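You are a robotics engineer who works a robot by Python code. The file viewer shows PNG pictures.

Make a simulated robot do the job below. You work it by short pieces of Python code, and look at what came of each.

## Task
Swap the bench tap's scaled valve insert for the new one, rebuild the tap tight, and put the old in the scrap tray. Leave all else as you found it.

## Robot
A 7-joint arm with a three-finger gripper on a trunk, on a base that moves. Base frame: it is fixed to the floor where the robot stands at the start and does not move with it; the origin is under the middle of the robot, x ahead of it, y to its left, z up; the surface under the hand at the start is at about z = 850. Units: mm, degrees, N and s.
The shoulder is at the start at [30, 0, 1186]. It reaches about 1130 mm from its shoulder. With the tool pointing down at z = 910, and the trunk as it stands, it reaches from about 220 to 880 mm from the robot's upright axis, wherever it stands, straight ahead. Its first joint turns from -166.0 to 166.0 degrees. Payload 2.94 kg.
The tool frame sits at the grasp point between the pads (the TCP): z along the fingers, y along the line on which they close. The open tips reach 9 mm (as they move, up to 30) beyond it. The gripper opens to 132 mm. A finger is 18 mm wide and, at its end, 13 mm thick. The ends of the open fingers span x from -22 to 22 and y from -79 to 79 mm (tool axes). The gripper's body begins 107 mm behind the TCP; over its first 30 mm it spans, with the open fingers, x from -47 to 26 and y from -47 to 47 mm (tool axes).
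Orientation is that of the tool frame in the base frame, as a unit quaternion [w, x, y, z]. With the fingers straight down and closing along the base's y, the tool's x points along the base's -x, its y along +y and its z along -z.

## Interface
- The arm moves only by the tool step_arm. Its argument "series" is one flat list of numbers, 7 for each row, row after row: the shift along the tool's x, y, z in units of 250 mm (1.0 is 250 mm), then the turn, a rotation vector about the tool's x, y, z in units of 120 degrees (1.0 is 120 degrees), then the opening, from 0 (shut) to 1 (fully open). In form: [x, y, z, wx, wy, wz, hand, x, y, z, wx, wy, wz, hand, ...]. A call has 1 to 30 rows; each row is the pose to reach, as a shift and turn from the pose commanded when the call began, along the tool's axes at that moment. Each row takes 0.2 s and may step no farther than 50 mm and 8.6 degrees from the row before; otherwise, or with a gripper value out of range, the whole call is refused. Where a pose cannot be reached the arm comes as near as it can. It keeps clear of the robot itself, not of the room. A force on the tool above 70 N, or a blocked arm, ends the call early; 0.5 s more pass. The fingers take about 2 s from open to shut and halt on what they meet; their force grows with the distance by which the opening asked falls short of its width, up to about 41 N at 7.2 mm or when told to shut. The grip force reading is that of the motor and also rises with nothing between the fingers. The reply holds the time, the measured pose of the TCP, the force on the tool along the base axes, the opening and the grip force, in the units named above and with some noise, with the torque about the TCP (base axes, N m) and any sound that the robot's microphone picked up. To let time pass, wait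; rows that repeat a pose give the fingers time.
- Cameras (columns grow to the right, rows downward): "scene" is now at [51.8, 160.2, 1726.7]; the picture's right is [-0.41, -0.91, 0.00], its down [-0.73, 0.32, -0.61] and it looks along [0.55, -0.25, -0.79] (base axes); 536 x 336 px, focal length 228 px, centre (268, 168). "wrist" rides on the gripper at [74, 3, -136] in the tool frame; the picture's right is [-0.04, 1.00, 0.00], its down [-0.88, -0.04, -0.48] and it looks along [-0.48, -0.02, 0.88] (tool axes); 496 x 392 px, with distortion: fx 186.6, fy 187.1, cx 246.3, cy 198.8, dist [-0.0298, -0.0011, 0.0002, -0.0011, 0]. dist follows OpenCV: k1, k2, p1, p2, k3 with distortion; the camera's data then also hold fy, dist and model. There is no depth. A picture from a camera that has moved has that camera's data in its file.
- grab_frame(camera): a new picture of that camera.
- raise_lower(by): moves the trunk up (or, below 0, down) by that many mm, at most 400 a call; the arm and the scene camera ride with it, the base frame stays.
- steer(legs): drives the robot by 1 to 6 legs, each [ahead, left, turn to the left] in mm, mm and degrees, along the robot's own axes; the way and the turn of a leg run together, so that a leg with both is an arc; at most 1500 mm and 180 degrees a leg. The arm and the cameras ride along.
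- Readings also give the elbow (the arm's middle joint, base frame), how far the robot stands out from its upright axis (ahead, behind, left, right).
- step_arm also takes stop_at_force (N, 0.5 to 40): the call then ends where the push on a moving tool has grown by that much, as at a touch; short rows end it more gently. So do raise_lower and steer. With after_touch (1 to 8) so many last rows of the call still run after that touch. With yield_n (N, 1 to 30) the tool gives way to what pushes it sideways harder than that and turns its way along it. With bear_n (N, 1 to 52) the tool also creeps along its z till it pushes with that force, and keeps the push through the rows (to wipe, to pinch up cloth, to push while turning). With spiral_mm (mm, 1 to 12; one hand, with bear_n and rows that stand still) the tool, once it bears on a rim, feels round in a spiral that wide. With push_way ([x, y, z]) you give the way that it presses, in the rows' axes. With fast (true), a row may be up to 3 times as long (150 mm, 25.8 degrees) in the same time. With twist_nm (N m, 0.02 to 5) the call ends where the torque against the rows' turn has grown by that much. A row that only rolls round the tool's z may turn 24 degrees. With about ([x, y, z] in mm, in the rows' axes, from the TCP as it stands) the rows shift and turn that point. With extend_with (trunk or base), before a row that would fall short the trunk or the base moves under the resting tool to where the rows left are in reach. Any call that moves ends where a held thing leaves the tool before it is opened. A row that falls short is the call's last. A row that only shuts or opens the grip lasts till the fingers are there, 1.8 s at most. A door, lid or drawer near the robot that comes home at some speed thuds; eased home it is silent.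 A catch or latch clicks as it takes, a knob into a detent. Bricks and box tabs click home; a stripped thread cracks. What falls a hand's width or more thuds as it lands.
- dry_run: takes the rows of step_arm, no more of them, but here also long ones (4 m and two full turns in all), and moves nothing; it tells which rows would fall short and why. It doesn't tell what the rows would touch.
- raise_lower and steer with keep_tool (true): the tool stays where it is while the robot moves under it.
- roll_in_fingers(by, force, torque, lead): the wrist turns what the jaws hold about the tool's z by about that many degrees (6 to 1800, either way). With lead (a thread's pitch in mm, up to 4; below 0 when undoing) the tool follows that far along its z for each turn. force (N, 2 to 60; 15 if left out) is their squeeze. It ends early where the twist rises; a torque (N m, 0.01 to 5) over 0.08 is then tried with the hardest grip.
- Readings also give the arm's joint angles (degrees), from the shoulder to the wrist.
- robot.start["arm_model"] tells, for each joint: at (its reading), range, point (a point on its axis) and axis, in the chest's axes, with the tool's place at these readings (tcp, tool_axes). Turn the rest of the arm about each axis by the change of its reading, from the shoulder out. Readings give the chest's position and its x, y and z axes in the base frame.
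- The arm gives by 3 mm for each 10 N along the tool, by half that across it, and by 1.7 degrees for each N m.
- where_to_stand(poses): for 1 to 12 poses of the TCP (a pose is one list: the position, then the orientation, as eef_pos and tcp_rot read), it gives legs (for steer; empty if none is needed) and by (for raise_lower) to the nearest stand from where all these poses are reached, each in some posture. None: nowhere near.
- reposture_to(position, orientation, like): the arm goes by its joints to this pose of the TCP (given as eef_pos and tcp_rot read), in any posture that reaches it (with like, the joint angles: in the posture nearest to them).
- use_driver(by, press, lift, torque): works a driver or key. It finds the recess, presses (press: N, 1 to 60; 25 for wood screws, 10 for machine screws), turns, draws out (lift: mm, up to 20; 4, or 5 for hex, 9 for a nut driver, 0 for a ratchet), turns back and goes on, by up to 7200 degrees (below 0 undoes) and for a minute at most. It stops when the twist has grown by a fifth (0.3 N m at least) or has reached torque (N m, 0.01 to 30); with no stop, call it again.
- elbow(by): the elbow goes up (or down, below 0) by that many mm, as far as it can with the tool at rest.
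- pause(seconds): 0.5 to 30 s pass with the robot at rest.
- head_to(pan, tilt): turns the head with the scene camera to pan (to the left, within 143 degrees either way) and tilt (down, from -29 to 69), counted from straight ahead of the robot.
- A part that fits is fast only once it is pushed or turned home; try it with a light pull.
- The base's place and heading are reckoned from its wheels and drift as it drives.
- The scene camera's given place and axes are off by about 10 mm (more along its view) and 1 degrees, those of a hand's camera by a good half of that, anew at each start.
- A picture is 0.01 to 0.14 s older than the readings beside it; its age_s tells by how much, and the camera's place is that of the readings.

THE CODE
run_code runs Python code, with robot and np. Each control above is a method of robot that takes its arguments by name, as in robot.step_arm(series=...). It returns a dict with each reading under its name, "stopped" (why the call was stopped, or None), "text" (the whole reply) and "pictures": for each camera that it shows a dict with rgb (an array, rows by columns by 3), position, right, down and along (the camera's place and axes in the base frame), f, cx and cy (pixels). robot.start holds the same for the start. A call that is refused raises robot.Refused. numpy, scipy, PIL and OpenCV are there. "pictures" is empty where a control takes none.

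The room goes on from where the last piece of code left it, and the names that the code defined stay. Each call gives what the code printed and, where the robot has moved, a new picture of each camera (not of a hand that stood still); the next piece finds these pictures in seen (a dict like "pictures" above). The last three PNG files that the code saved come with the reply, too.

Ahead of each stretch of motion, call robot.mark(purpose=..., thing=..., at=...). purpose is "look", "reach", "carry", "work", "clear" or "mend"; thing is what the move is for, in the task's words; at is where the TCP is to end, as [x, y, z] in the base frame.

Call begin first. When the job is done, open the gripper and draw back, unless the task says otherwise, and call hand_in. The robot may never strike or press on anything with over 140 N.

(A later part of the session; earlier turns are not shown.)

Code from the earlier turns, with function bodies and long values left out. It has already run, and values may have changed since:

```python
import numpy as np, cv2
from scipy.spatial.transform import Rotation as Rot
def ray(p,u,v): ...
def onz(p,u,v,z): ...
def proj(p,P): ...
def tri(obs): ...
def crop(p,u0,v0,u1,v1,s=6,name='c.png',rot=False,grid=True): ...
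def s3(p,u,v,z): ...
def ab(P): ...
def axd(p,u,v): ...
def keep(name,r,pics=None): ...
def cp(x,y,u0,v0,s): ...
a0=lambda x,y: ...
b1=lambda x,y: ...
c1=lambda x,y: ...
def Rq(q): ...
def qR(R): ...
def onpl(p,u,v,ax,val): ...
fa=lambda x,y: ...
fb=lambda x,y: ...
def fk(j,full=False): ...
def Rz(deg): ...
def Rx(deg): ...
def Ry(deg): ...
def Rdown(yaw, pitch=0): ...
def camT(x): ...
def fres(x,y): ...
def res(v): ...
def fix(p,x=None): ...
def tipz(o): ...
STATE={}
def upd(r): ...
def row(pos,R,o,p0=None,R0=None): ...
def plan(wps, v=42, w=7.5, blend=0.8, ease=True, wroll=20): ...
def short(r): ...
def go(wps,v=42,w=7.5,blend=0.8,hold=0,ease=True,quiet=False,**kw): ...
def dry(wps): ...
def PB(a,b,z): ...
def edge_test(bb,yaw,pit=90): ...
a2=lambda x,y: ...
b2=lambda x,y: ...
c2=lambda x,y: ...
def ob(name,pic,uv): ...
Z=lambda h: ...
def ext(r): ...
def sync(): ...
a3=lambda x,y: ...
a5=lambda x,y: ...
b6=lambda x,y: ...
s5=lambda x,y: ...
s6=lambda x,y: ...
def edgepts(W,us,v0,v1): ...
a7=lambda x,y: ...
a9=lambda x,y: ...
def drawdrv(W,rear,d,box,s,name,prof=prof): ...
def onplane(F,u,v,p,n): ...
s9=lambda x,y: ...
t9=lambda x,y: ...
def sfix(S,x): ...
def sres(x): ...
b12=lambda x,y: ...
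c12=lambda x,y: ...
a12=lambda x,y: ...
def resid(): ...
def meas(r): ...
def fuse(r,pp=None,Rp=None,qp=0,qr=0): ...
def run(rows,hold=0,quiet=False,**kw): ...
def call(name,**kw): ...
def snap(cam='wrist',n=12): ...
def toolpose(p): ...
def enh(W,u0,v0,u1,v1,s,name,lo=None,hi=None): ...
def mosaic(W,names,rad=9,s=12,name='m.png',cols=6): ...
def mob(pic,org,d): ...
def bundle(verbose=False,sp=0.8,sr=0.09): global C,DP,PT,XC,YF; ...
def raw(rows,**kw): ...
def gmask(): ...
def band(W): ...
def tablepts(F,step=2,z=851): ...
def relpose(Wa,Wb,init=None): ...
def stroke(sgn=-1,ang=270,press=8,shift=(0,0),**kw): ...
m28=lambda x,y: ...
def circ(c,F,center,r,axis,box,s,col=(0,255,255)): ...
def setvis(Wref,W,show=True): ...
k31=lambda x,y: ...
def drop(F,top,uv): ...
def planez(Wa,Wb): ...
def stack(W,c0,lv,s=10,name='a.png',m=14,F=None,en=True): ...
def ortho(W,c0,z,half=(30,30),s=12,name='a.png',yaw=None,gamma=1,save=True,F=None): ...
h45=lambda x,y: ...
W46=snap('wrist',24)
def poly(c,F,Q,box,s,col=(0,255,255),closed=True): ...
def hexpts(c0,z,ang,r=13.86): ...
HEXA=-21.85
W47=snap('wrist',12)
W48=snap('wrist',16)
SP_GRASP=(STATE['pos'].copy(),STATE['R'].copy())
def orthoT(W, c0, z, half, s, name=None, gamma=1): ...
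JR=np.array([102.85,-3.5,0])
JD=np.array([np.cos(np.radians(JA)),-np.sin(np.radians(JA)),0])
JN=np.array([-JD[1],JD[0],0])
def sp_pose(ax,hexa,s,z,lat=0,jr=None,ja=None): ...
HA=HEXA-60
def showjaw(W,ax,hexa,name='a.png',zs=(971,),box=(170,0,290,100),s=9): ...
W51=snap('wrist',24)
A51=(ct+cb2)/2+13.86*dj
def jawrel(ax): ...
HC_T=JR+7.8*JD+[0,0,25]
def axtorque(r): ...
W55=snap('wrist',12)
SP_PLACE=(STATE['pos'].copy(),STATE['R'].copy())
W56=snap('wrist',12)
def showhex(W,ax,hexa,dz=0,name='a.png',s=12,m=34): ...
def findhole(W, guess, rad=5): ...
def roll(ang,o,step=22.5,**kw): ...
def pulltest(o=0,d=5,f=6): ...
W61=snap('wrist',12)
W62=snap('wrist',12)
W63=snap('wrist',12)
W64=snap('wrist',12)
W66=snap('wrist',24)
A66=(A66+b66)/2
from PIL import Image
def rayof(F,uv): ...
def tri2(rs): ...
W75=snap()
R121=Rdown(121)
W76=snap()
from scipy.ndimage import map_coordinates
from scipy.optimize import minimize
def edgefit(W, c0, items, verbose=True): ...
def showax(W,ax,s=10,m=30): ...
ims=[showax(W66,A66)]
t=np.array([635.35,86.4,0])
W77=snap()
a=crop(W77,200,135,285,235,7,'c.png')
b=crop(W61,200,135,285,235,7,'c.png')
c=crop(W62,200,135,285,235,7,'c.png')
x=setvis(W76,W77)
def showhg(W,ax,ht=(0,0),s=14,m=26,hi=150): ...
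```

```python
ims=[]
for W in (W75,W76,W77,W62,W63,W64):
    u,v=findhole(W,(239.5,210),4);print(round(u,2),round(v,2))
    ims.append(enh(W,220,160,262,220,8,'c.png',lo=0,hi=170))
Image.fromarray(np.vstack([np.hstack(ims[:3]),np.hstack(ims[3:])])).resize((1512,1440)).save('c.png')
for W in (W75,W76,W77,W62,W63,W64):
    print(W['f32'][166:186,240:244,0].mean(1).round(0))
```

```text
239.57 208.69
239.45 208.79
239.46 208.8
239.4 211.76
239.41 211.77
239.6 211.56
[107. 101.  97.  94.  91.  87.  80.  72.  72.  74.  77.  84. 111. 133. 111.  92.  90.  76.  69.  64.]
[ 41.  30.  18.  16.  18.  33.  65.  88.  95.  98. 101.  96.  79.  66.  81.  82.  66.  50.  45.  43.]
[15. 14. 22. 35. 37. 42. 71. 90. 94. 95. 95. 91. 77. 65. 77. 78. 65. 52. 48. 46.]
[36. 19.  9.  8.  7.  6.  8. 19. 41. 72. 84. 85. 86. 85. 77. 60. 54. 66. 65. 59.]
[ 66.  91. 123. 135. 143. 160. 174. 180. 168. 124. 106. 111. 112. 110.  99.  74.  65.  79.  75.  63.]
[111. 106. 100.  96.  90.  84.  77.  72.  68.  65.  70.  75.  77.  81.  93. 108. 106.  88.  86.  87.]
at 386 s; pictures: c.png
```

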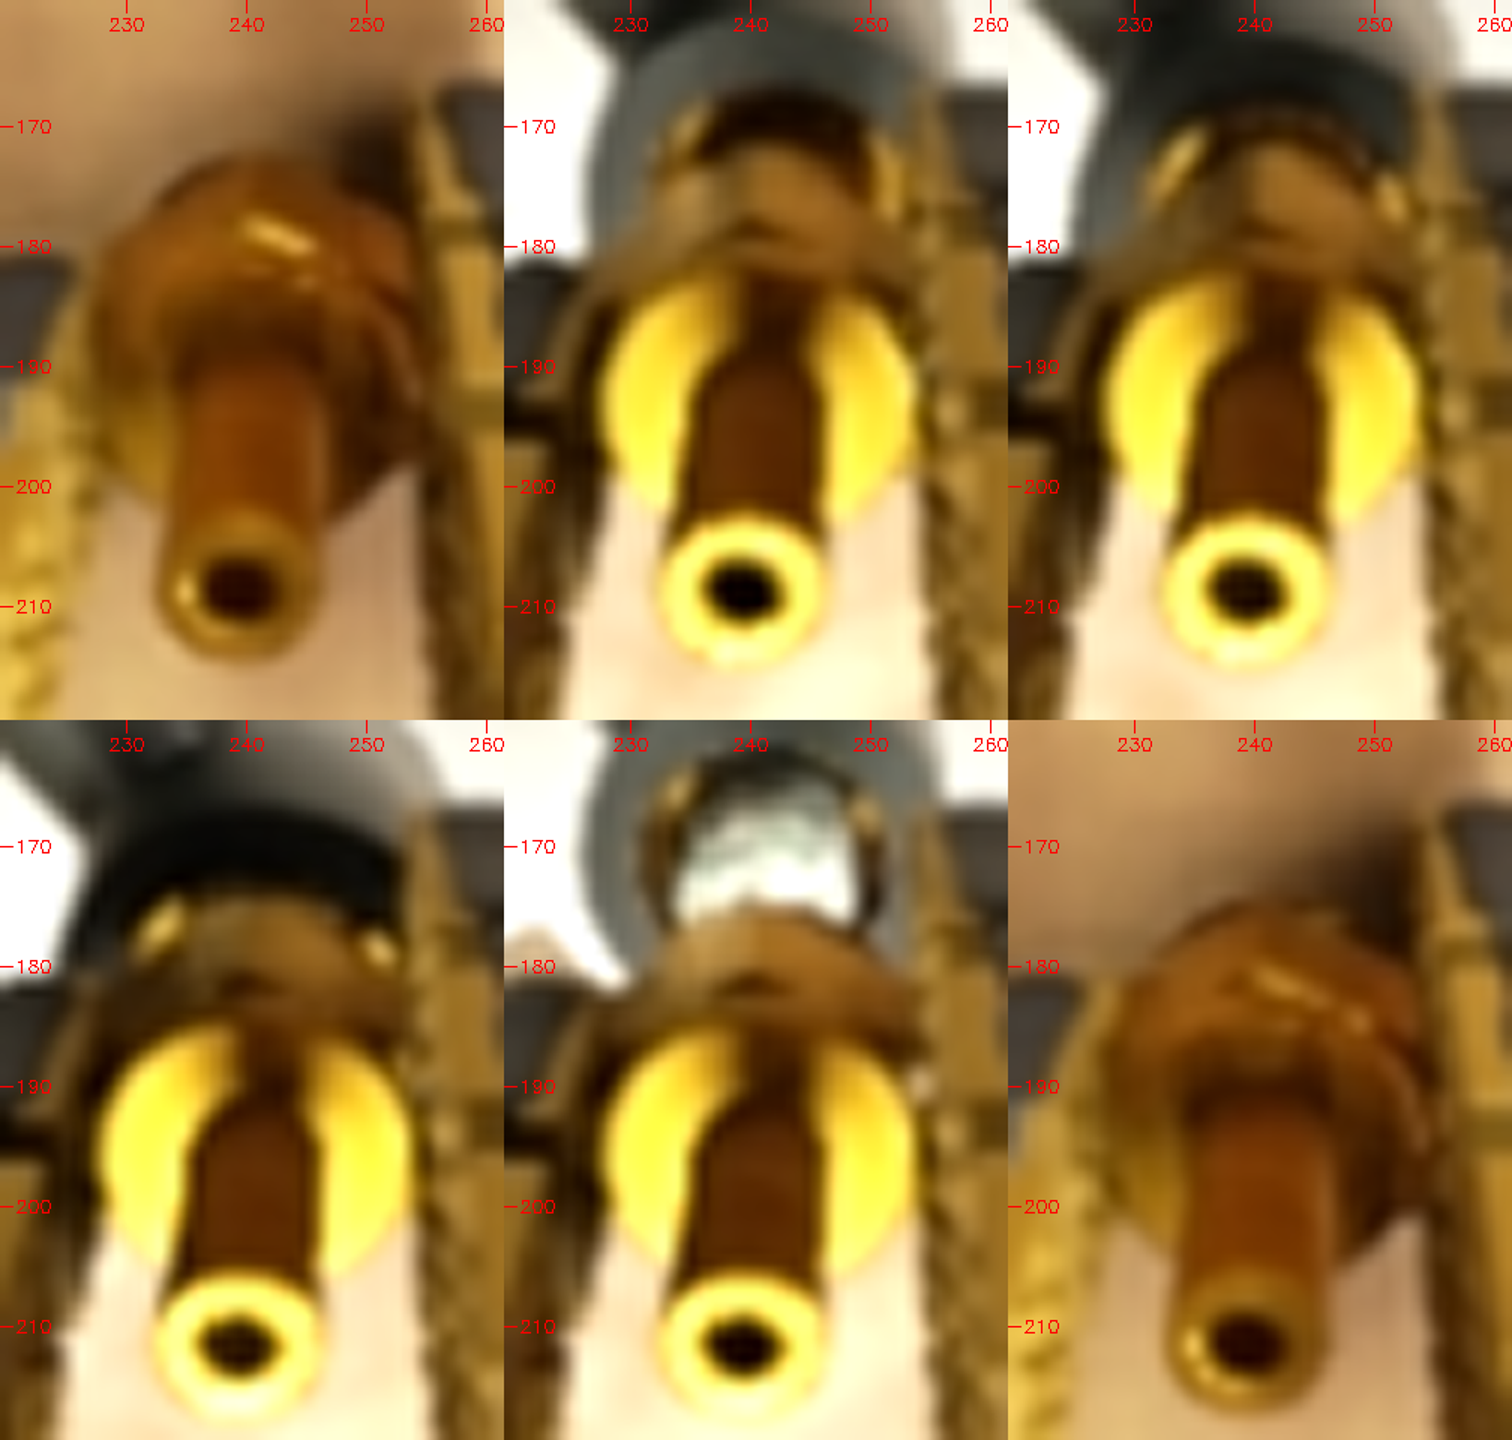

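```python
robot.mark(purpose='carry',thing='headgear',at=[634.9,86.4,997.5])
d=np.array([-0.7,0.2,0])@STATE['R']
r=raw([[d[0],d[1],0,0,0,0,0]]*2,bear_n=6,spiral_mm=2.5)
print(r['text'])
W78=snap();x=relpose(W76,W78);print(x[0],x[3])
a=crop(W78,200,135,285,235,7,'c.png');b=crop(W61,200,135,285,235,7,'c.png');c=crop(W62,200,135,285,235,7,'c.png')
Image.fromarray(np.hstack([a,b,c])).save('c.png')
```

```text
time_s: 390.3 | eef_pos: [633.2, 87.5, 998.2] | force: [0.7, 0.0, -1.9] | mean force: [0.21, 0.5, 3.39] | torque: [-0.01, -0.06, 0.03] | opening: 24.1 | finger_force: 40.7 | joint angles: [7.6, -1.8, 36.3, 109.2, -0.3, 35.9, -150.6] | joints allow a turn about the tool's z of: [320.0, -20.0] | the tool went since the first touch: [-0.7, 1.3, -15.3] | stopped in row 2: it sank and bears again, or is held from two sides; the commanded pose is now the measured one
   at [633.5  88.3 997.4] yaw 121.1 lean [ 0.08 -0.21]
time_s: 390.3
eef_pos: [633.2, 87.5, 998.2]
tcp_rot: [0.002, 0.871, -0.491, 0.001]
force: [0.7, 0.0, -1.9]
mean force: [0.21, 0.5, 3.39]
torque: [-0.01, -0.06, 0.03]
opening: 24.1
finger_force: 40.7
joint angles: [7.6, -1.8, 36.3, 109.2, -0.3, 35.9, -150.6]
elbow: [386.4, 227.0, 1573.5]
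joints allow a turn about the tool's z of: [320.0, -20.0]
the tool went since the first touch: [-0.7, 1.3, -15.3]
trunk travel left (down, up): [-255.0, 285.0]
robot x, y, heading: [229.0, 314.9, -21.9]
stands out: [544.0, 292.0, 275.0, 270.0]
chest position: [228.6, 312.7, 1189.6]
chest axes: [[0.9268, -0.3756, -0.0036], [0.3756, 0.9268, -0.0005], [0.0035, -0.0009, 1.0]]
head pan, tilt: [-23.9, 52.4]
stopped in row 2: it sank and bears again, or is held from two sides; the commanded pose is now the measured one
[634.6   87.48 996.76] 0.011374232158017883
at 390 s; pictures: scene, wrist, c.png
```

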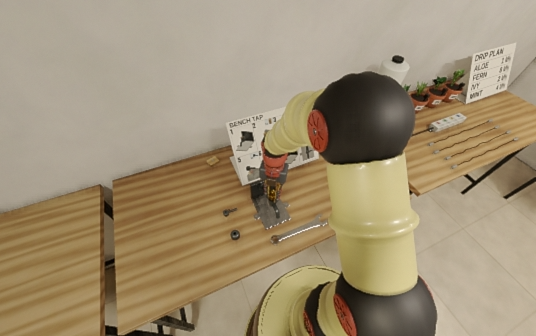

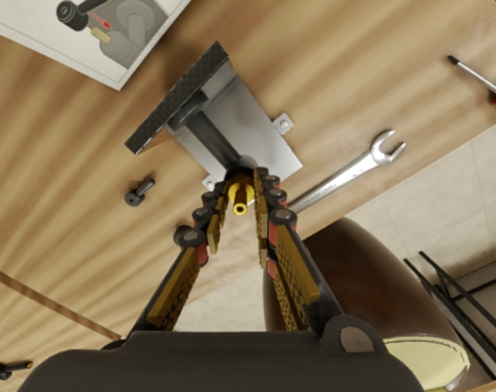

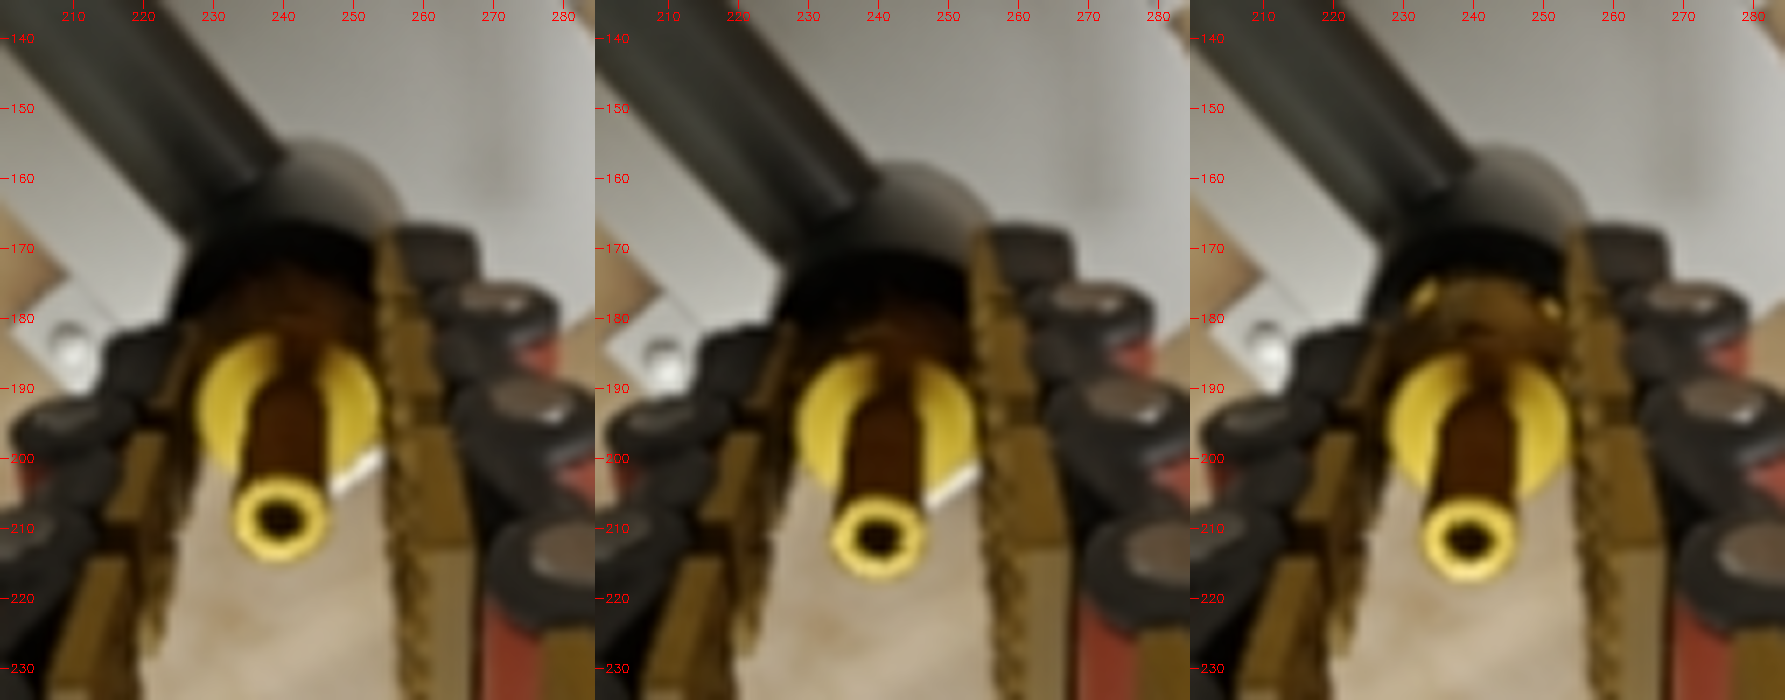

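```python
robot.mark(purpose='work',thing='headgear',at=[634.6,87.4,992])
r=roll(300,0,bear_n=5,twist_nm=0.4)
W79=snap()
a=crop(W79,200,135,285,235,7,'c.png')
```

```text
time_s: 394.1 | eef_pos: [632.5, 85.6, 995.5] | force: [-3.3, -4.1, 5.4] | torque: [0.01, 0.29, 0.02] | opening: 24.1 | finger_force: 40.9 | joint angles: [7.7, -1.6, 36.7, 108.6, -0.7, 36.2, 149.6] | joints allow a turn about the tool's z of: [20.0, -320.0]
   at [632.4  86.2 995.5] yaw -178.8 lean [-0.35 -0.15]
at 394 s; pictures: scene, wrist, c.png
```

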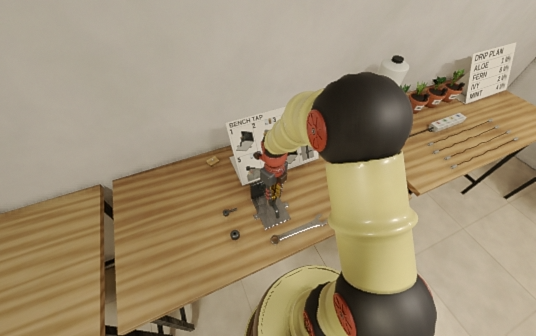

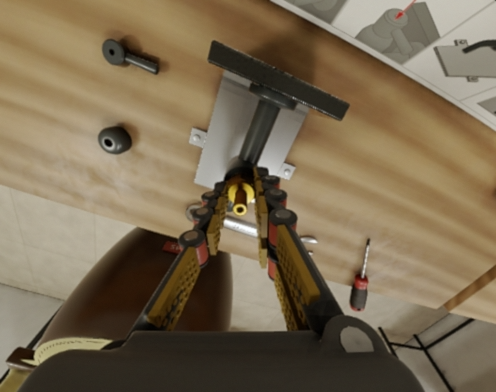

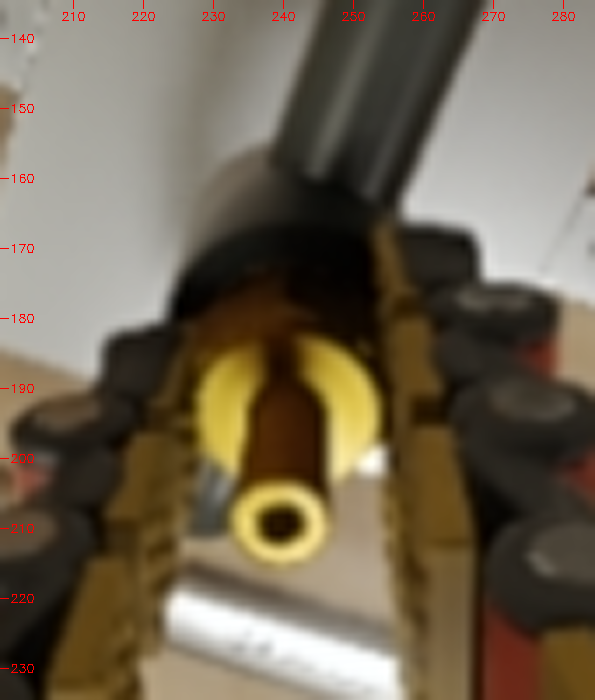

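```python
HG_TURN=300
def back(dz=-1.5,shift=(0,0),ang=300,o=34):
    d=np.r_[shift,0]@STATE['R'];n=int(np.ceil(ang/23.5))
    rows=[[0,0,dz,0,0,0,o]]+[[d[0]*k/n,d[1]*k/n,dz,0,0,-ang*k/n,o] for k in range(1,n+1)]+[[d[0],d[1],dz,0,0,-ang,0]]*2
    return raw(rows)
r=back(-1.2,(-0.2,-0.4))
W80=snap();x=relpose(W78,W80);print(x[0],x[3]);print(findhole(W80,(239.5,209),4))
r=roll(300,0,bear_n=4,twist_nm=0.4)
W81=snap();x=relpose(W79,W81);print(x[0],x[3]);print(findhole(W81,(239.5,209),4),findhole(W79,(239.5,209),4))
```

```text
time_s: 398.6 | eef_pos: [632.8, 86.5, 993.9] | force: [2.4, 1.0, -0.3] | mean force: [2.17, 0.61, -0.27] | torque: [0.04, -0.02, 0.02] | opening: 24.1 | finger_force: 40.5 | joint angles: [7.6, -1.5, 36.4, 109.2, -0.3, 35.6, -150.7] | joints allow a turn about the tool's z of: [320.0, -20.0]
   at [633.6  87.5 994.1] yaw 121.3 lean [ 0.04 -0.24]
[633.75  88.01 994.79] 0.006880148193344098
(np.float64(239.6597854005725), np.float64(210.24935541743463))
time_s: 402.5 | eef_pos: [632.3, 85.4, 993.4] | force: [0.8, -1.3, 5.6] | torque: [0.04, 0.03, -0.01] | opening: 24.1 | finger_force: 41.2 | joint angles: [7.7, -1.5, 36.8, 108.8, -0.6, 35.6, 149.4] | joints allow a turn about the tool's z of: [20.0, -320.0]
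   at [632.8  86.9 992.9] yaw -178.7 lean [-0.09 -0.25]
[632.77  86.35 992.79] 0.006450423540688779
(np.float64(239.6150952527608), np.float64(210.60861674512736)) (np.float64(239.63065173543998), np.float64(209.39825825699637))
at 402 s; pictures: scene, wrist
```

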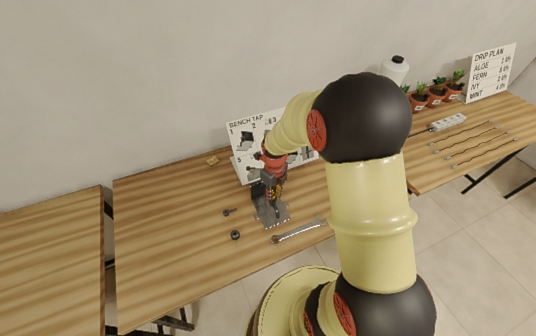

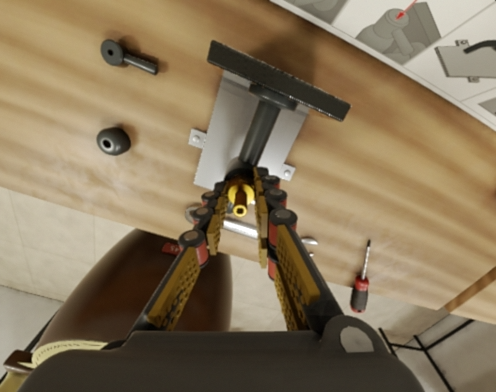

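```python
def fwd(ang=300,lead=1.0,**kw):
    n=int(np.ceil(abs(ang)/22.5));return raw([[0,0,lead*ang*k/n/360,0,0,ang*k/n,0] for k in range(1,n+1)],**kw)
HG_TURN=600;dz=-3.4;sh=(0.3,0.1)
for i in range(4):
    r=back(dz,sh)
    r=fwd(300,twist_nm=0.4)
    Wn=snap();x=relpose(W79,Wn) if not r['stopped'] else (STATE['pos'],);print('  vis',x[0],findhole(Wn,(239.5,209),4))
    if r['stopped']: break
    HG_TURN+=300;dz=-0.8;sh=(0,0)
print(HG_TURN,r['text'])
W82=Wn
```

```text
time_s: 406.7 | eef_pos: [633.4, 87.0, 992.9] | force: [3.8, 1.1, -0.1] | mean force: [3.81, 1.29, 0.13] | torque: [0.02, -0.07, -0.02] | opening: 24.5 | finger_force: 41.1 | joint angles: [7.6, -1.3, 36.3, 109.2, -0.4, 35.6, -150.4] | joints allow a turn about the tool's z of: [320.0, -20.0]
   at [634.   88.1 993.3] yaw 121.1 lean [-0.11 -0.17]
time_s: 409.9 | eef_pos: [632.3, 86.2, 991.7] | force: [1.5, -2.9, -0.4] | torque: [0.01, -0.03, 0.03] | opening: 24.5 | finger_force: 40.8 | joint angles: [7.7, -1.5, 36.7, 109.0, -0.4, 35.6, 149.1] | joints allow a turn about the tool's z of: [20.0, -320.0]
   at [632.2  87.1 992. ] yaw -178.6 lean [-0.21 -0.13]
  vis [632.77  86.79 992.21] (np.float64(240.40547923681257), np.float64(210.13588552188554))
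time_s: 415.1 | eef_pos: [633.4, 87.0, 993.7] | force: [3.5, 1.6, 0.3] | mean force: [3.19, 0.51, -0.25] | torque: [0.03, -0.04, 0.01] | opening: 23.7 | finger_force: 41.2 | joint angles: [7.8, -1.5, 36.3, 109.3, -0.1, 35.5, -150.8] | joints allow a turn about the tool's z of: [320.0, -20.0]
   at [634.   87.9 993.6] yaw 121.1 lean [ 0.17 -0.17]
time_s: 418.4 | eef_pos: [631.7, 85.2, 992.7] | force: [3.7, -3.7, 0.3] | torque: [0.0, -0.02, 0.04] | opening: 23.7 | finger_force: 40.8 | joint angles: [7.7, -1.6, 36.7, 109.1, -0.6, 35.5, 149.4] | joints allow a turn about the tool's z of: [20.0, -320.0]
   at [632.   85.8 993. ] yaw -178.6 lean [-0.14 -0.24]
  vis [633.11  86.36 993.01] (np.float64(239.80805122649608), np.float64(209.19031704148557))
time_s: 423.9 | eef_pos: [632.3, 87.8, 994.6] | force: [2.5, 0.5, -0.3] | mean force: [2.6, 1.23, -0.16] | torque: [0.08, 0.03, -0.04] | opening: 23.7 | finger_force: 41.3 | joint angles: [7.7, -1.5, 36.1, 109.5, -0.2, 35.5, -150.7] | joints allow a turn about the tool's z of: [320.0, -20.0]
   at [632.5  88.6 994.3] yaw 121.2 lean [ 0.08 -0.24]
time_s: 427.4 | eef_pos: [631.4, 84.6, 993.5] | force: [-2.3, -2.4, 0.3] | torque: [-0.03, -0.01, -0.09] | opening: 23.7 | finger_force: 41.6 | joint angles: [7.8, -1.4, 36.5, 109.0, -0.7, 35.7, 133.3] | joints allow a turn about the tool's z of: [40.0, -300.0] | stopped in row 14: the torque grew by the amount asked; the commanded pose is now the measured one
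   at [631.   85.3 993.4] yaw -162.6 lean [-0.26 -0.3 ]
  vis [631.    85.29 993.4 ] (np.float64(239.87067957334688), np.float64(206.89666906201126))
1200 time_s: 427.4
eef_pos: [631.4, 84.6, 993.5]
tcp_rot: [0.003, 0.989, 0.151, -0.003]
force: [-2.3, -2.4, 0.3]
torque: [-0.03, -0.01, -0.09]
opening: 23.7
finger_force: 41.6
joint angles: [7.8, -1.4, 36.5, 109.0, -0.7, 35.7, 133.3]
elbow: [389.3, 226.8, 1574.2]
joints allow a turn about the tool's z of: [40.0, -300.0]
trunk travel left (down, up): [-255.0, 285.0]
robot x, y, heading: [229.0, 315.0, -21.9]
stands out: [546.0, 292.0, 274.0, 270.0]
chest position: [229.0, 313.3, 1190.4]
chest axes: [[0.9268, -0.3755, -0.0033], [0.3755, 0.9268, -0.0001], [0.0031, -0.0011, 1.0]]
head pan, tilt: [-23.9, 52.4]
stopped in row 14: the torque grew by the amount asked; the commanded pose is now the measured one
at 427 s; pictures: scene, wrist
```

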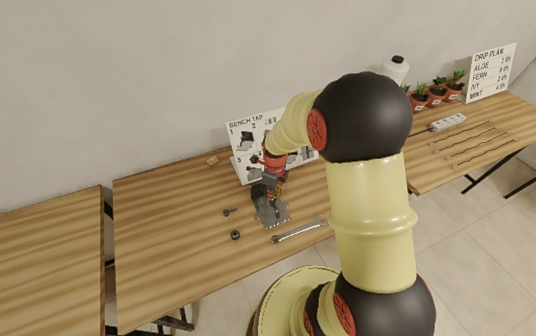

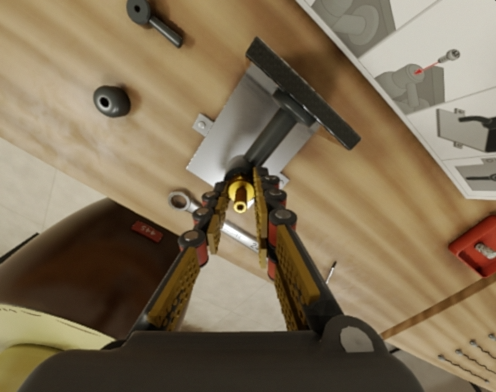

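```python
F=fix(W82);u,v=findhole(W82,(239.8,207),4)
for z in (998,1000,1002):
    P=onz(F,u,v,z);print(z,P,(P-STATE['pos'])@STATE['R'])
P=onz(F,u,v,1000)
showhex(W82,P,17.4,dz=0,name='a.png',s=12,m=34)
print(JR,JD,JN,HC_T,SP_PLACE,SP_GRASP,A51,HEXA,HA)
print([(k,globals()[k]['tool'][0].round(1),round(np.degrees(np.arctan2(-globals()[k]['tool'][1][1,0],-globals()[k]['tool'][1][0,0])),1)) for k in ['W%d'%i for i in range(44,62)] if k in globals()])
```

```text
998 [630.25  85.4  998.  ] [-0.71 -0.31 -4.6 ]
1000 [ 631.43   85.62 1000.  ] [ 0.47 -0.17 -6.6 ]
1002 [ 632.6    85.85 1002.  ] [ 1.64 -0.03 -8.61]
[102.85  -3.5    0.  ] [ 0.96 -0.28  0.  ] [0.28 0.96 0.  ] [110.35  -5.65  25.  ] (array([492.79,  69.71, 881.28]), array([[-0.38, -0.92,  0.01],
       [-0.92,  0.38,  0.02],
       [-0.02, -0.01, -1.  ]])) (array([493.3 ,  70.11, 879.58]), array([[-0.39, -0.92,  0.01],
       [-0.92,  0.39, -0.  ],
       [-0.  , -0.01, -1.  ]])) [636.36  88.36   0.  ] -21.85 -81.85
[('W44', array([662.1, 268.7, 882.3]), np.float64(-21.3)), ('W45', array([ 576.2,   32.1, 1029.9]), np.float64(-111.4)), ('W46', array([499.8,  66.2, 916.2]), np.float64(68.7)), ('W47', array([495.6,  69.6, 879.5]), np.float64(67.4)), ('W48', array([493.3,  70.1, 879.6]), np.float64(67.2)), ('W49', array([640.3, 228.2, 990.2]), np.float64(82.1)), ('W50', array([640.5, 228.6, 992. ]), np.float64(82.3)), ('W51', array([640.2, 230.8, 993.5]), np.float64(82.4)), ('W52', array([642.3, 221.6, 993.6]), np.float64(82.2)), ('W53', array([646.4, 199.6, 994. ]), np.float64(81.8)), ('W54', array([599.3, 193.7, 990.9]), np.float64(105.9)), ('W55', array([492.8,  69.7, 881.3]), np.float64(67.5)), ('W56', array([492.9,  69.9, 881.5]), np.float64(67.4)), ('W57', array([ 635.9,   88.2, 1044.9]), np.float64(-58.2)), ('W58',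 array([636.3,  84.2, 993.7]), np.float64(-59.4)), ('W59', array([636.2,  84. , 993.4]), np.float64(-59.4)), ('W60', array([633.7,  88.1, 993.2]), np.float64(120.9)), ('W61', array([635.4,  85.6, 995.1]), np.float64(120.8))]
at 427 s; pictures: a.png
```

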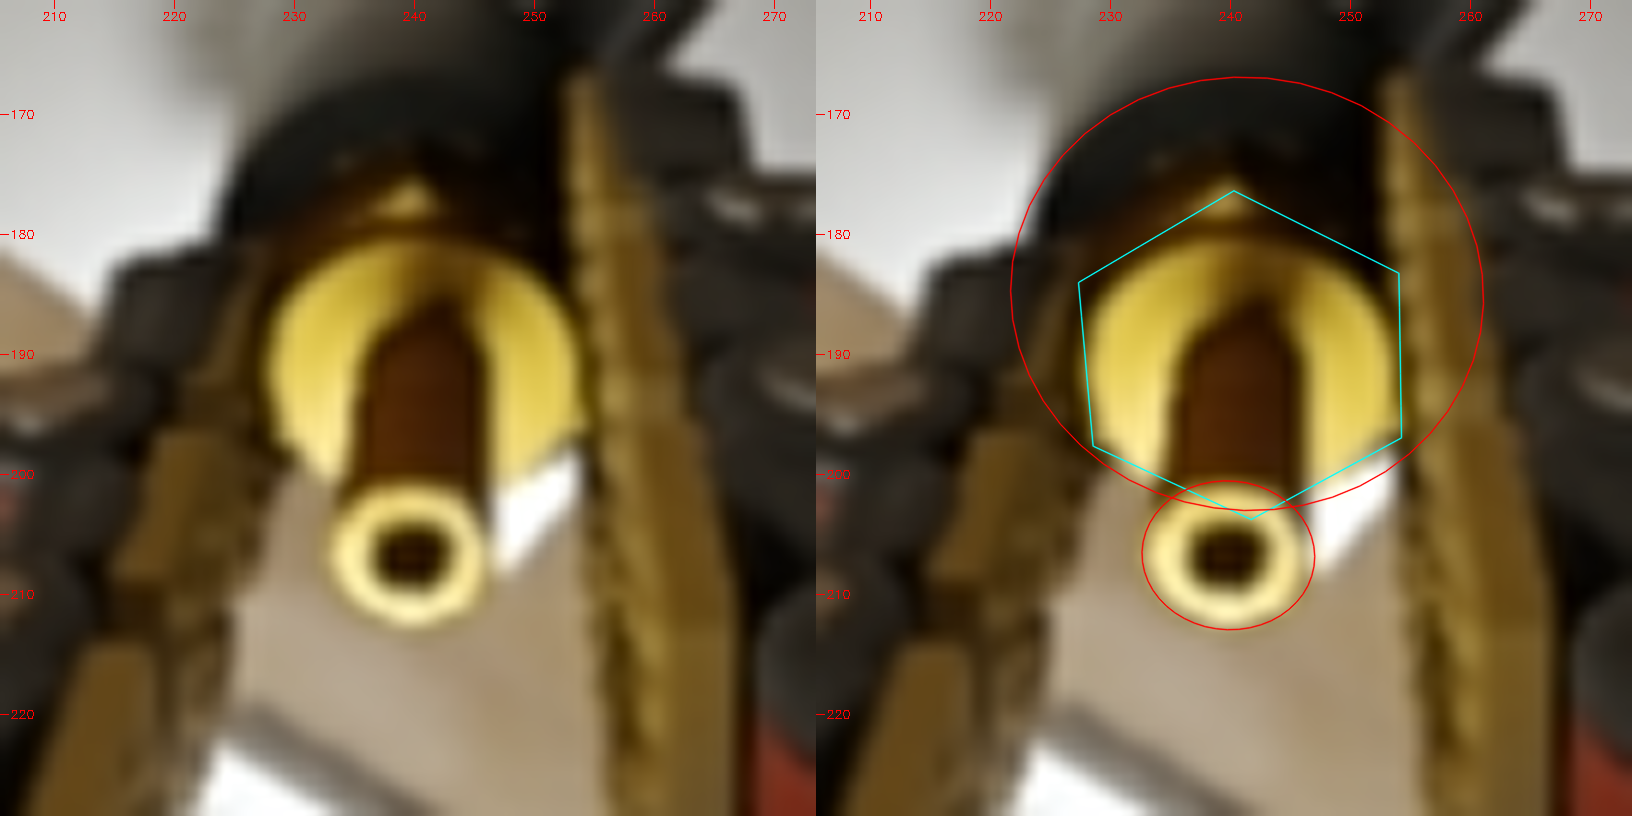

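```python
HEX2=17.6
robot.mark(purpose='clear',thing='headgear',at=[631,85.3,1040])
r=raw([[0,0,-0.5,0,0,0,34]])
SPp,SPR=SP_PLACE
p=STATE['pos'].copy();R67=Rdown(67.4);hov=np.r_[SPp[:2],912.]
robot.mark(purpose='reach',thing='spanner',at=[float(SPp[0]),float(SPp[1]),879.5])
wps=[(p+Z(16),Rdown(-160),34,10),(p+Z(48),Rdown(-125),34),(np.r_[575,70,1040],Rdown(-50),32),(np.r_[505,62,990],Rdown(20),30),(hov+Z(14),R67,30),(hov,R67,30,12)]
print([ab(w[0]).round(0) for w in wps]);print(len(plan(wps,w=8.3)))
r=go(wps,w=8.3,hold=1)
W83=snap();x=setvis(W56,W83);x2=relpose(W46,W83);print(x2[0],x2[3])
```

```text
time_s: 428.1 | eef_pos: [632.9, 84.4, 993.9] | force: [-0.5, 0.1, 0.8] | torque: [-0.01, 0.02, 0.0] | opening: 34.0 | finger_force: 0.0 | joint angles: [7.7, -1.4, 36.5, 109.0, -0.7, 35.8, 133.3] | joints allow a turn about the tool's z of: [40.0, -300.0]
   at [632.8  86.3 993.7] yaw -162.5 lean [-0.28 -0.3 ]
[array([ 549.,  327., 1010.]), array([ 549.,  327., 1042.]), array([ 502.,  289., 1040.]), array([441., 254., 990.]), array([426., 257., 926.]), array([426., 257., 912.])]
32
time_s: 435.8 | eef_pos: [492.4, 69.3, 912.1] | force: [-0.5, 0.0, 0.2] | torque: [0.02, -0.03, 0.04] | opening: 29.9 | finger_force: 0.1 | joint angles: [22.7, -5.7, 46.1, 120.2, 0.4, 19.3, -112.7] | joints allow a turn about the tool's z of: [280.0, -60.0]
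   at [493.08  69.73 912.07] meas-at [0. 0. 0.] rot err [ 0.06 -0.15 -0.16]
   vis [492.21  69.08 913.12] n 14462 res 0.024
[492.27  68.82 912.1 ] 0.015198642136631952
at 436 s; pictures: scene, wrist
```

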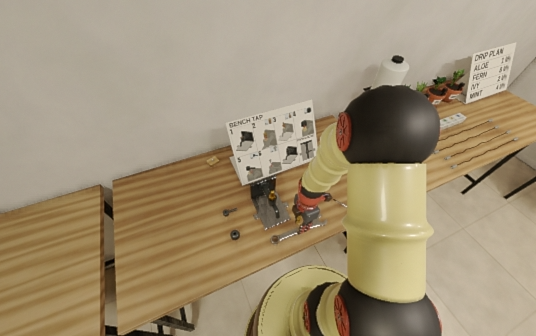

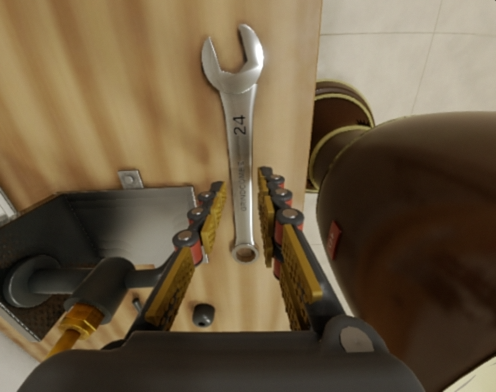

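```python
x=setvis(W46,W83)
for W in (W48,W56,W55): print(W['tool'][0], relpose(W46,W)[0])
```

```text
   vis [492.27  68.82 912.1 ] n 12529 res 0.0152
[493.3   70.11 879.58] [493.3   70.11 879.57]
[492.87  69.93 881.48] [492.92  69.26 880.81]
[492.79  69.71 881.28] [492.53  69.89 880.78]
at 436 s; pictures: none, as the robot has not moved
```

```python
g0=SP_GRASP[0];c0=g0+SP_GRASP[1]@[60,0,0]
ims=[ortho(W,c0,855.5,half=(45,85),s=6,yaw=-22.8,save=False) for W in (W83,W48,W46)]
for im in ims:
    cv2.line(im,(0,270),(1020,270),(0,255,0),1)
    for k in range(0,1020,60): cv2.line(im,(k,265),(k,275),(0,255,0),1)
Image.fromarray(np.vstack(ims)).save('c.png')
```

```text
at 436 s; pictures: c.png
```

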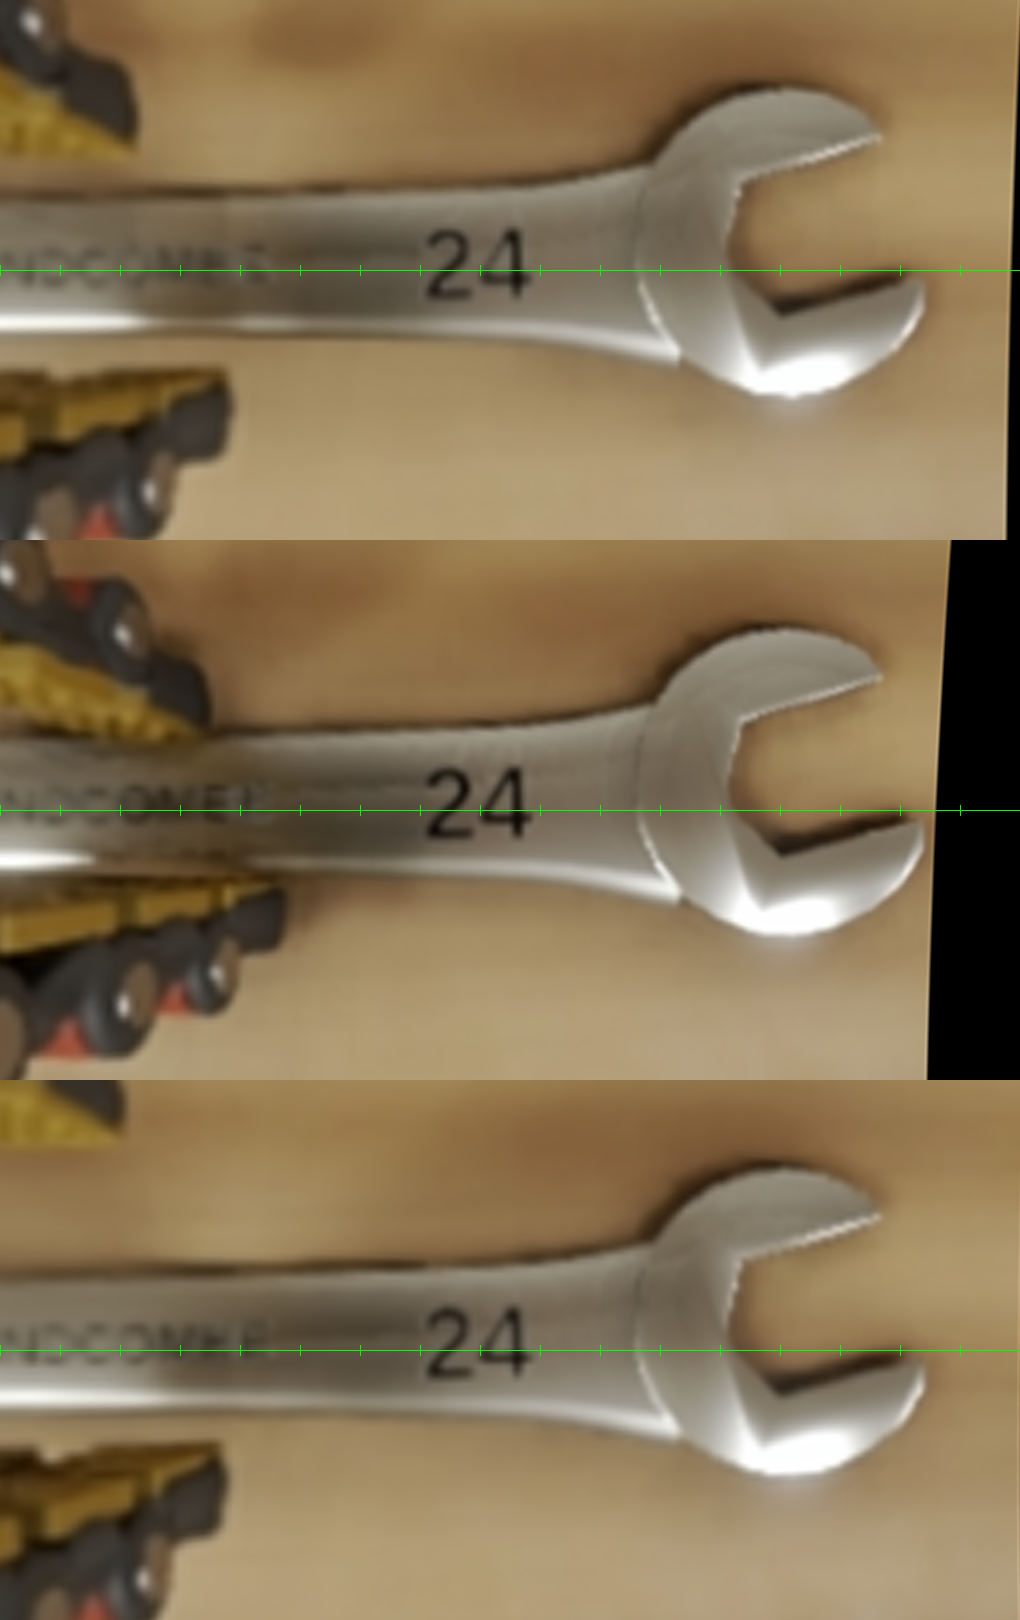

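```python
g0,Rg=SP_GRASP;Rg=Rdown(67.3)
r=go([(np.r_[g0[:2],885],Rg,30,5),(np.r_[g0[:2],877],Rg,30,1.5)],ease=False,blend=0,stop_at_force=2.5)
Wt=snap();x=setvis(W48,Wt)
```

```text
time_s: 438.5 | eef_pos: [491.5, 69.4, 880.3] | force: [-0.1, -1.1, 1.5] | torque: [0.03, 0.02, -0.01] | opening: 29.9 | finger_force: 0.1 | joint angles: [22.0, -2.2, 49.0, 118.2, -1.7, 14.5, -109.4] | joints allow a turn about the tool's z of: [280.0, -60.0] | stopped in row 11: the force on the tool changed by as much as was asked; the commanded pose now lies on the row's line, as far along as the tool got
   at [493.07  70.07 879.85] meas-at [-0.6  0.3 -0. ] rot err [0.1  0.23 0.09]
   vis [493.69  68.91 881.45] n 14257 res 0.0146
at 438 s; pictures: scene, wrist
```

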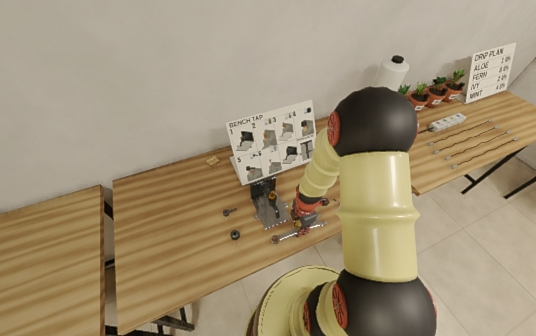

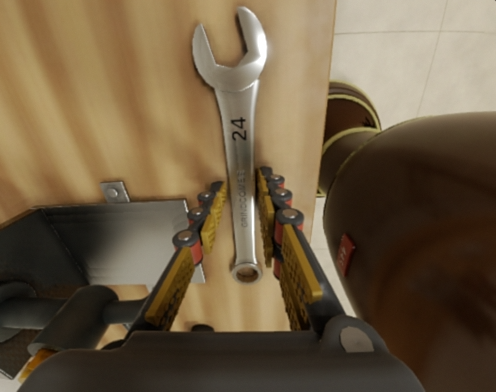

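```python
for W in (W47,W48,W56,W83,W46):
    x=relpose(W,Wt);print(W['tool'][0].round(1),x[0],np.degrees(Rot.from_matrix(Rg.T@x[1]).as_rotvec()),x[3])
a=crop(Wt,180,0,300,230,4,'c.png');b=crop(W47,180,0,300,230,4,'c.png');c=crop(W56,180,0,300,230,4,'c.png')
Image.fromarray(np.hstack([a,b,c])).save('c.png')
```

```text
[495.6  69.6 879.5] [493.75  69.23 880.73] [0.2  0.24 0.05] 0.014797703868776881
[493.3  70.1 879.6] [493.69  68.91 881.45] [ 0.13 -0.12  0.03] 0.014575102969609472
[492.9  69.9 881.5] [493.56  69.71 881.42] [ 0.17 -0.14  0.1 ] 0.010678032579759973
[492.3  68.8 912.1] [493.63  69.11 880.5 ] [0.35 0.15 0.01] 0.020637603979728
[499.8  66.2 916.2] [493.64  69.03 881.02] [ 0.19  0.03 -0.03] 0.02460593898393861
at 438 s; pictures: c.png
```

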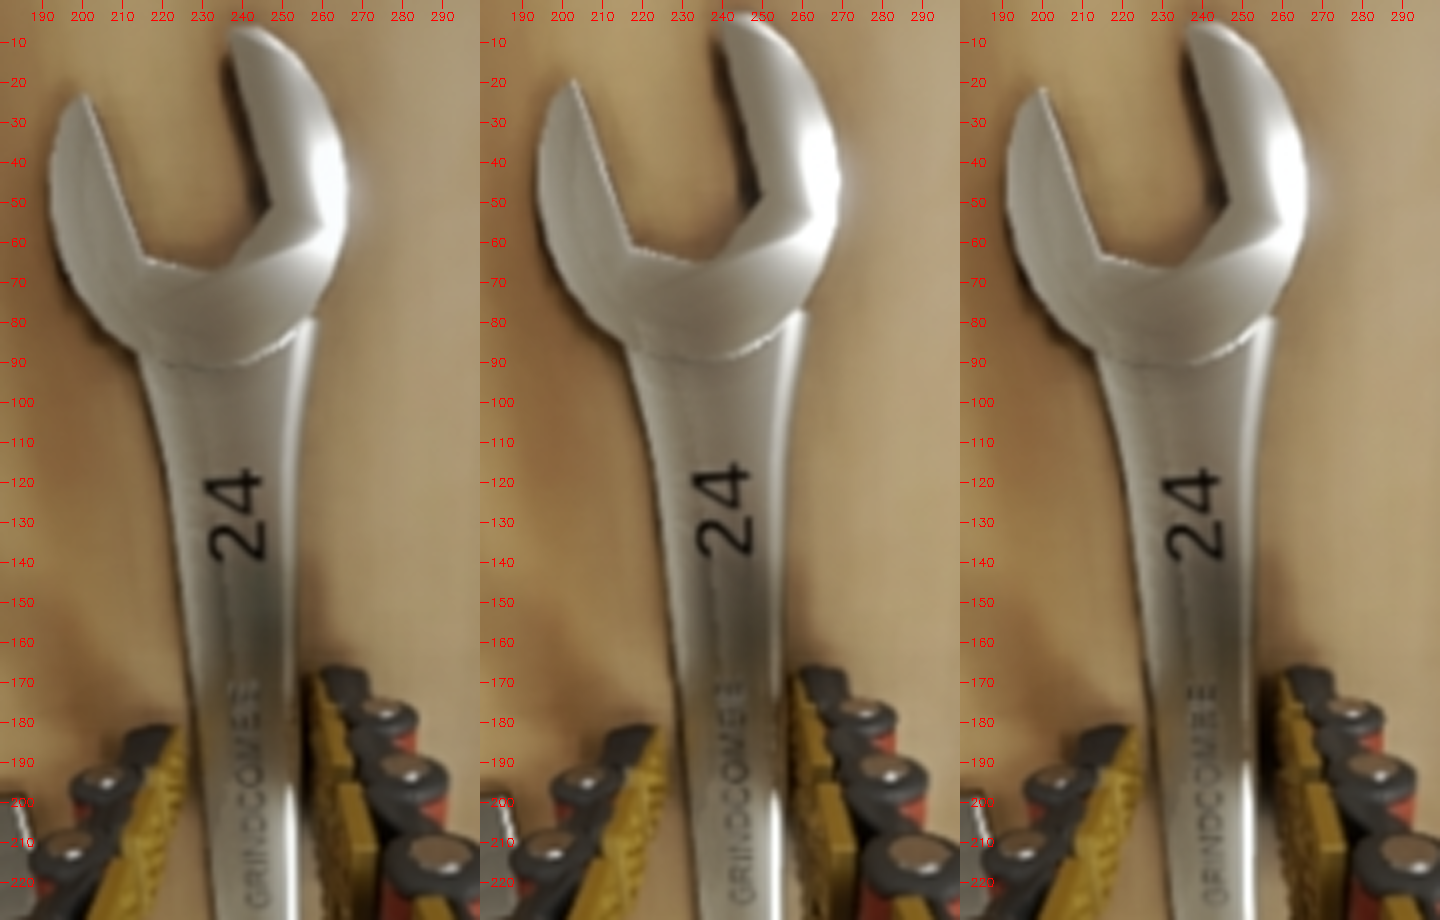

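```python
r=raw([[-0.7,0.7,1.3,0,0,0,30],[-0.7,0.7,1.3,0,0,0,0],[-0.7,0.7,1.3,0,0,0,0]])
W84=snap();x=setvis(W48,W84)
a=crop(W84,180,0,300,230,4,'c.png');b=crop(W48,180,0,300,230,4,'c.png');c=crop(W51,180,0,300,230,4,'c.png')
Image.fromarray(np.hstack([a,b,c])).save('c.png')
```

```text
time_s: 439.9 | eef_pos: [492.5, 70.9, 878.9] | force: [0.2, 1.9, 4.3] | mean force: [-1.28, 0.92, 3.83] | torque: [0.33, -0.09, 0.08] | opening: 23.6 | finger_force: 41.3 | joint angles: [21.9, -2.1, 49.0, 118.1, -1.8, 14.7, -109.4] | joints allow a turn about the tool's z of: [280.0, -60.0]
   at [493.3  71.4 879. ] yaw 67.0 lean [-0.15 -0.54]
   vis [492.94  69.48 881.09] n 14013 res 0.013
at 440 s; pictures: scene, wrist, c.png
```

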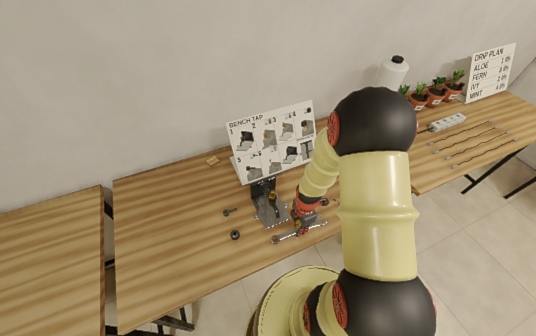

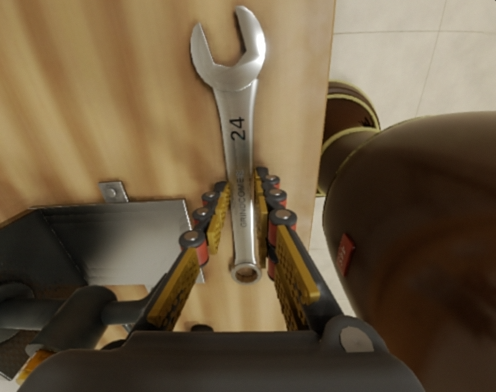

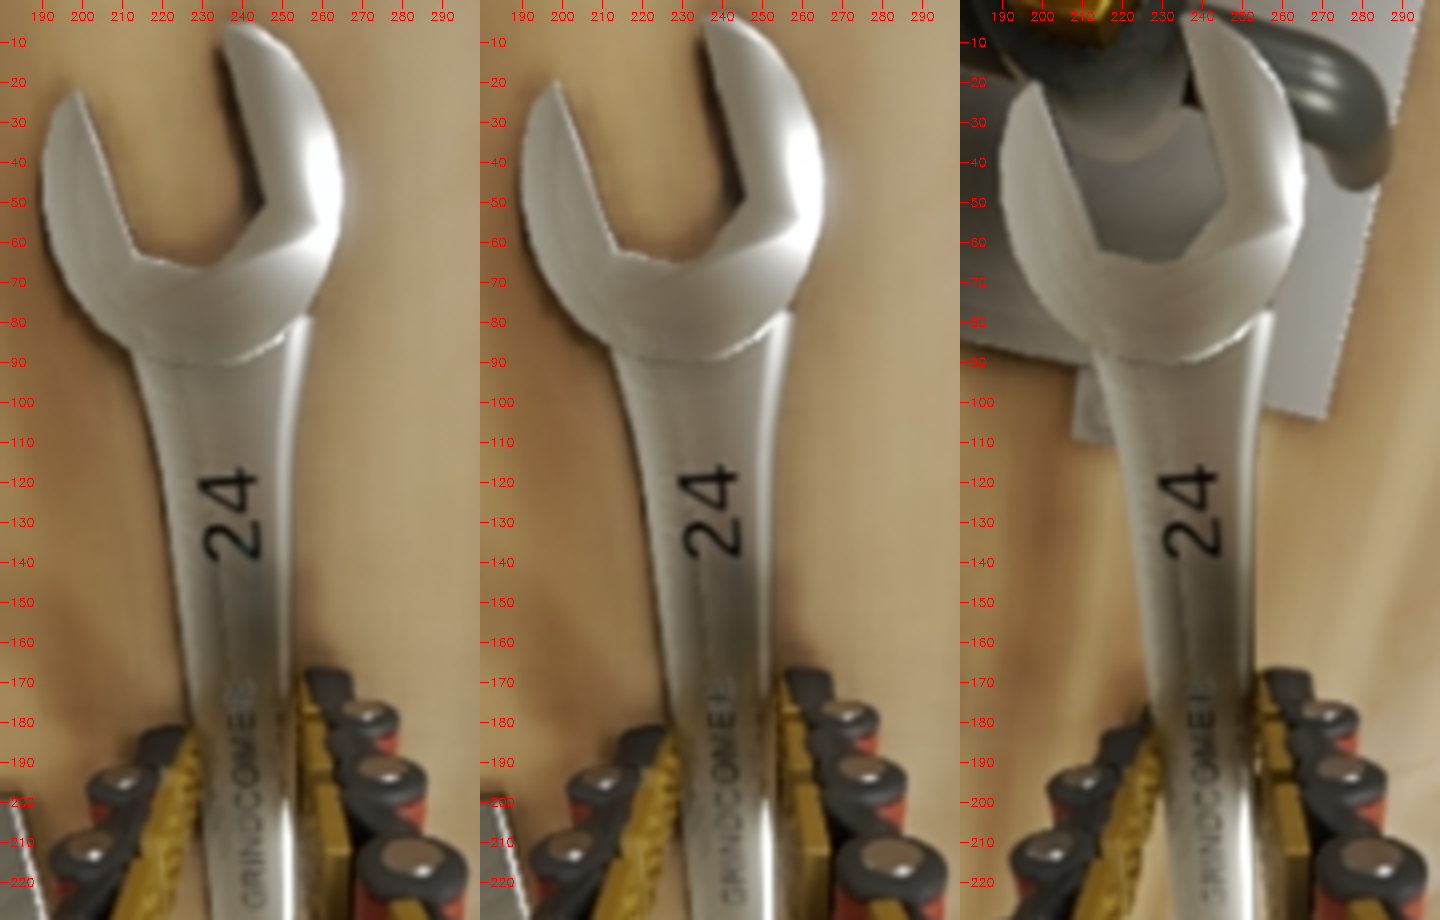

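```python
HA2=HEX2-120;AX2=np.array([635.8,87.3,0])
pe,Re=sp_pose(AX2,HA2,46,994.5)
p4,_=sp_pose(AX2,HA2,62,1008)
print(pe,ab(pe),ab(p4))
p=STATE['pos'].copy();SP_GRASP2=(p.copy(),STATE['R'].copy())
robot.mark(purpose='carry',thing='spanner',at=[float(v) for v in sp_pose(AX2,HA2,8,994)[0]])
wps=[(p+Z(35),Rg,0,16),(PB(425,320,1005),Rg,0,36),(PB(480,480,1025),Re,0,36),(p4,Re,0,25),(pe,Re,0,10)]
r=go(wps,hold=2)
W85=snap()
showjaw(W85,AX2,HA2,'a.png',zs=(971,960.5))
```

```text
[691.52 224.36 994.5 ] [548.88 476.72 994.5 ] [ 545.94  492.45 1008.  ]
time_s: 444.4 | eef_pos: [693.1, 227.1, 990.5] | force: [0.9, 0.7, -3.0] | mean force: [-0.04, -0.22, -2.8] | torque: [0.04, -0.04, -0.02] | opening: 23.6 | finger_force: 40.5 | joint angles: [-12.5, 0.0, 36.0, 108.1, -1.3, 35.6, -70.0] | joints allow a turn about the tool's z of: [240.0, -100.0]
   at [693.7  227.31 990.36] meas-at [0. 0. 0.] rot err [0.35 0.72 0.05]
at 444 s; pictures: scene, wrist, a.png
```

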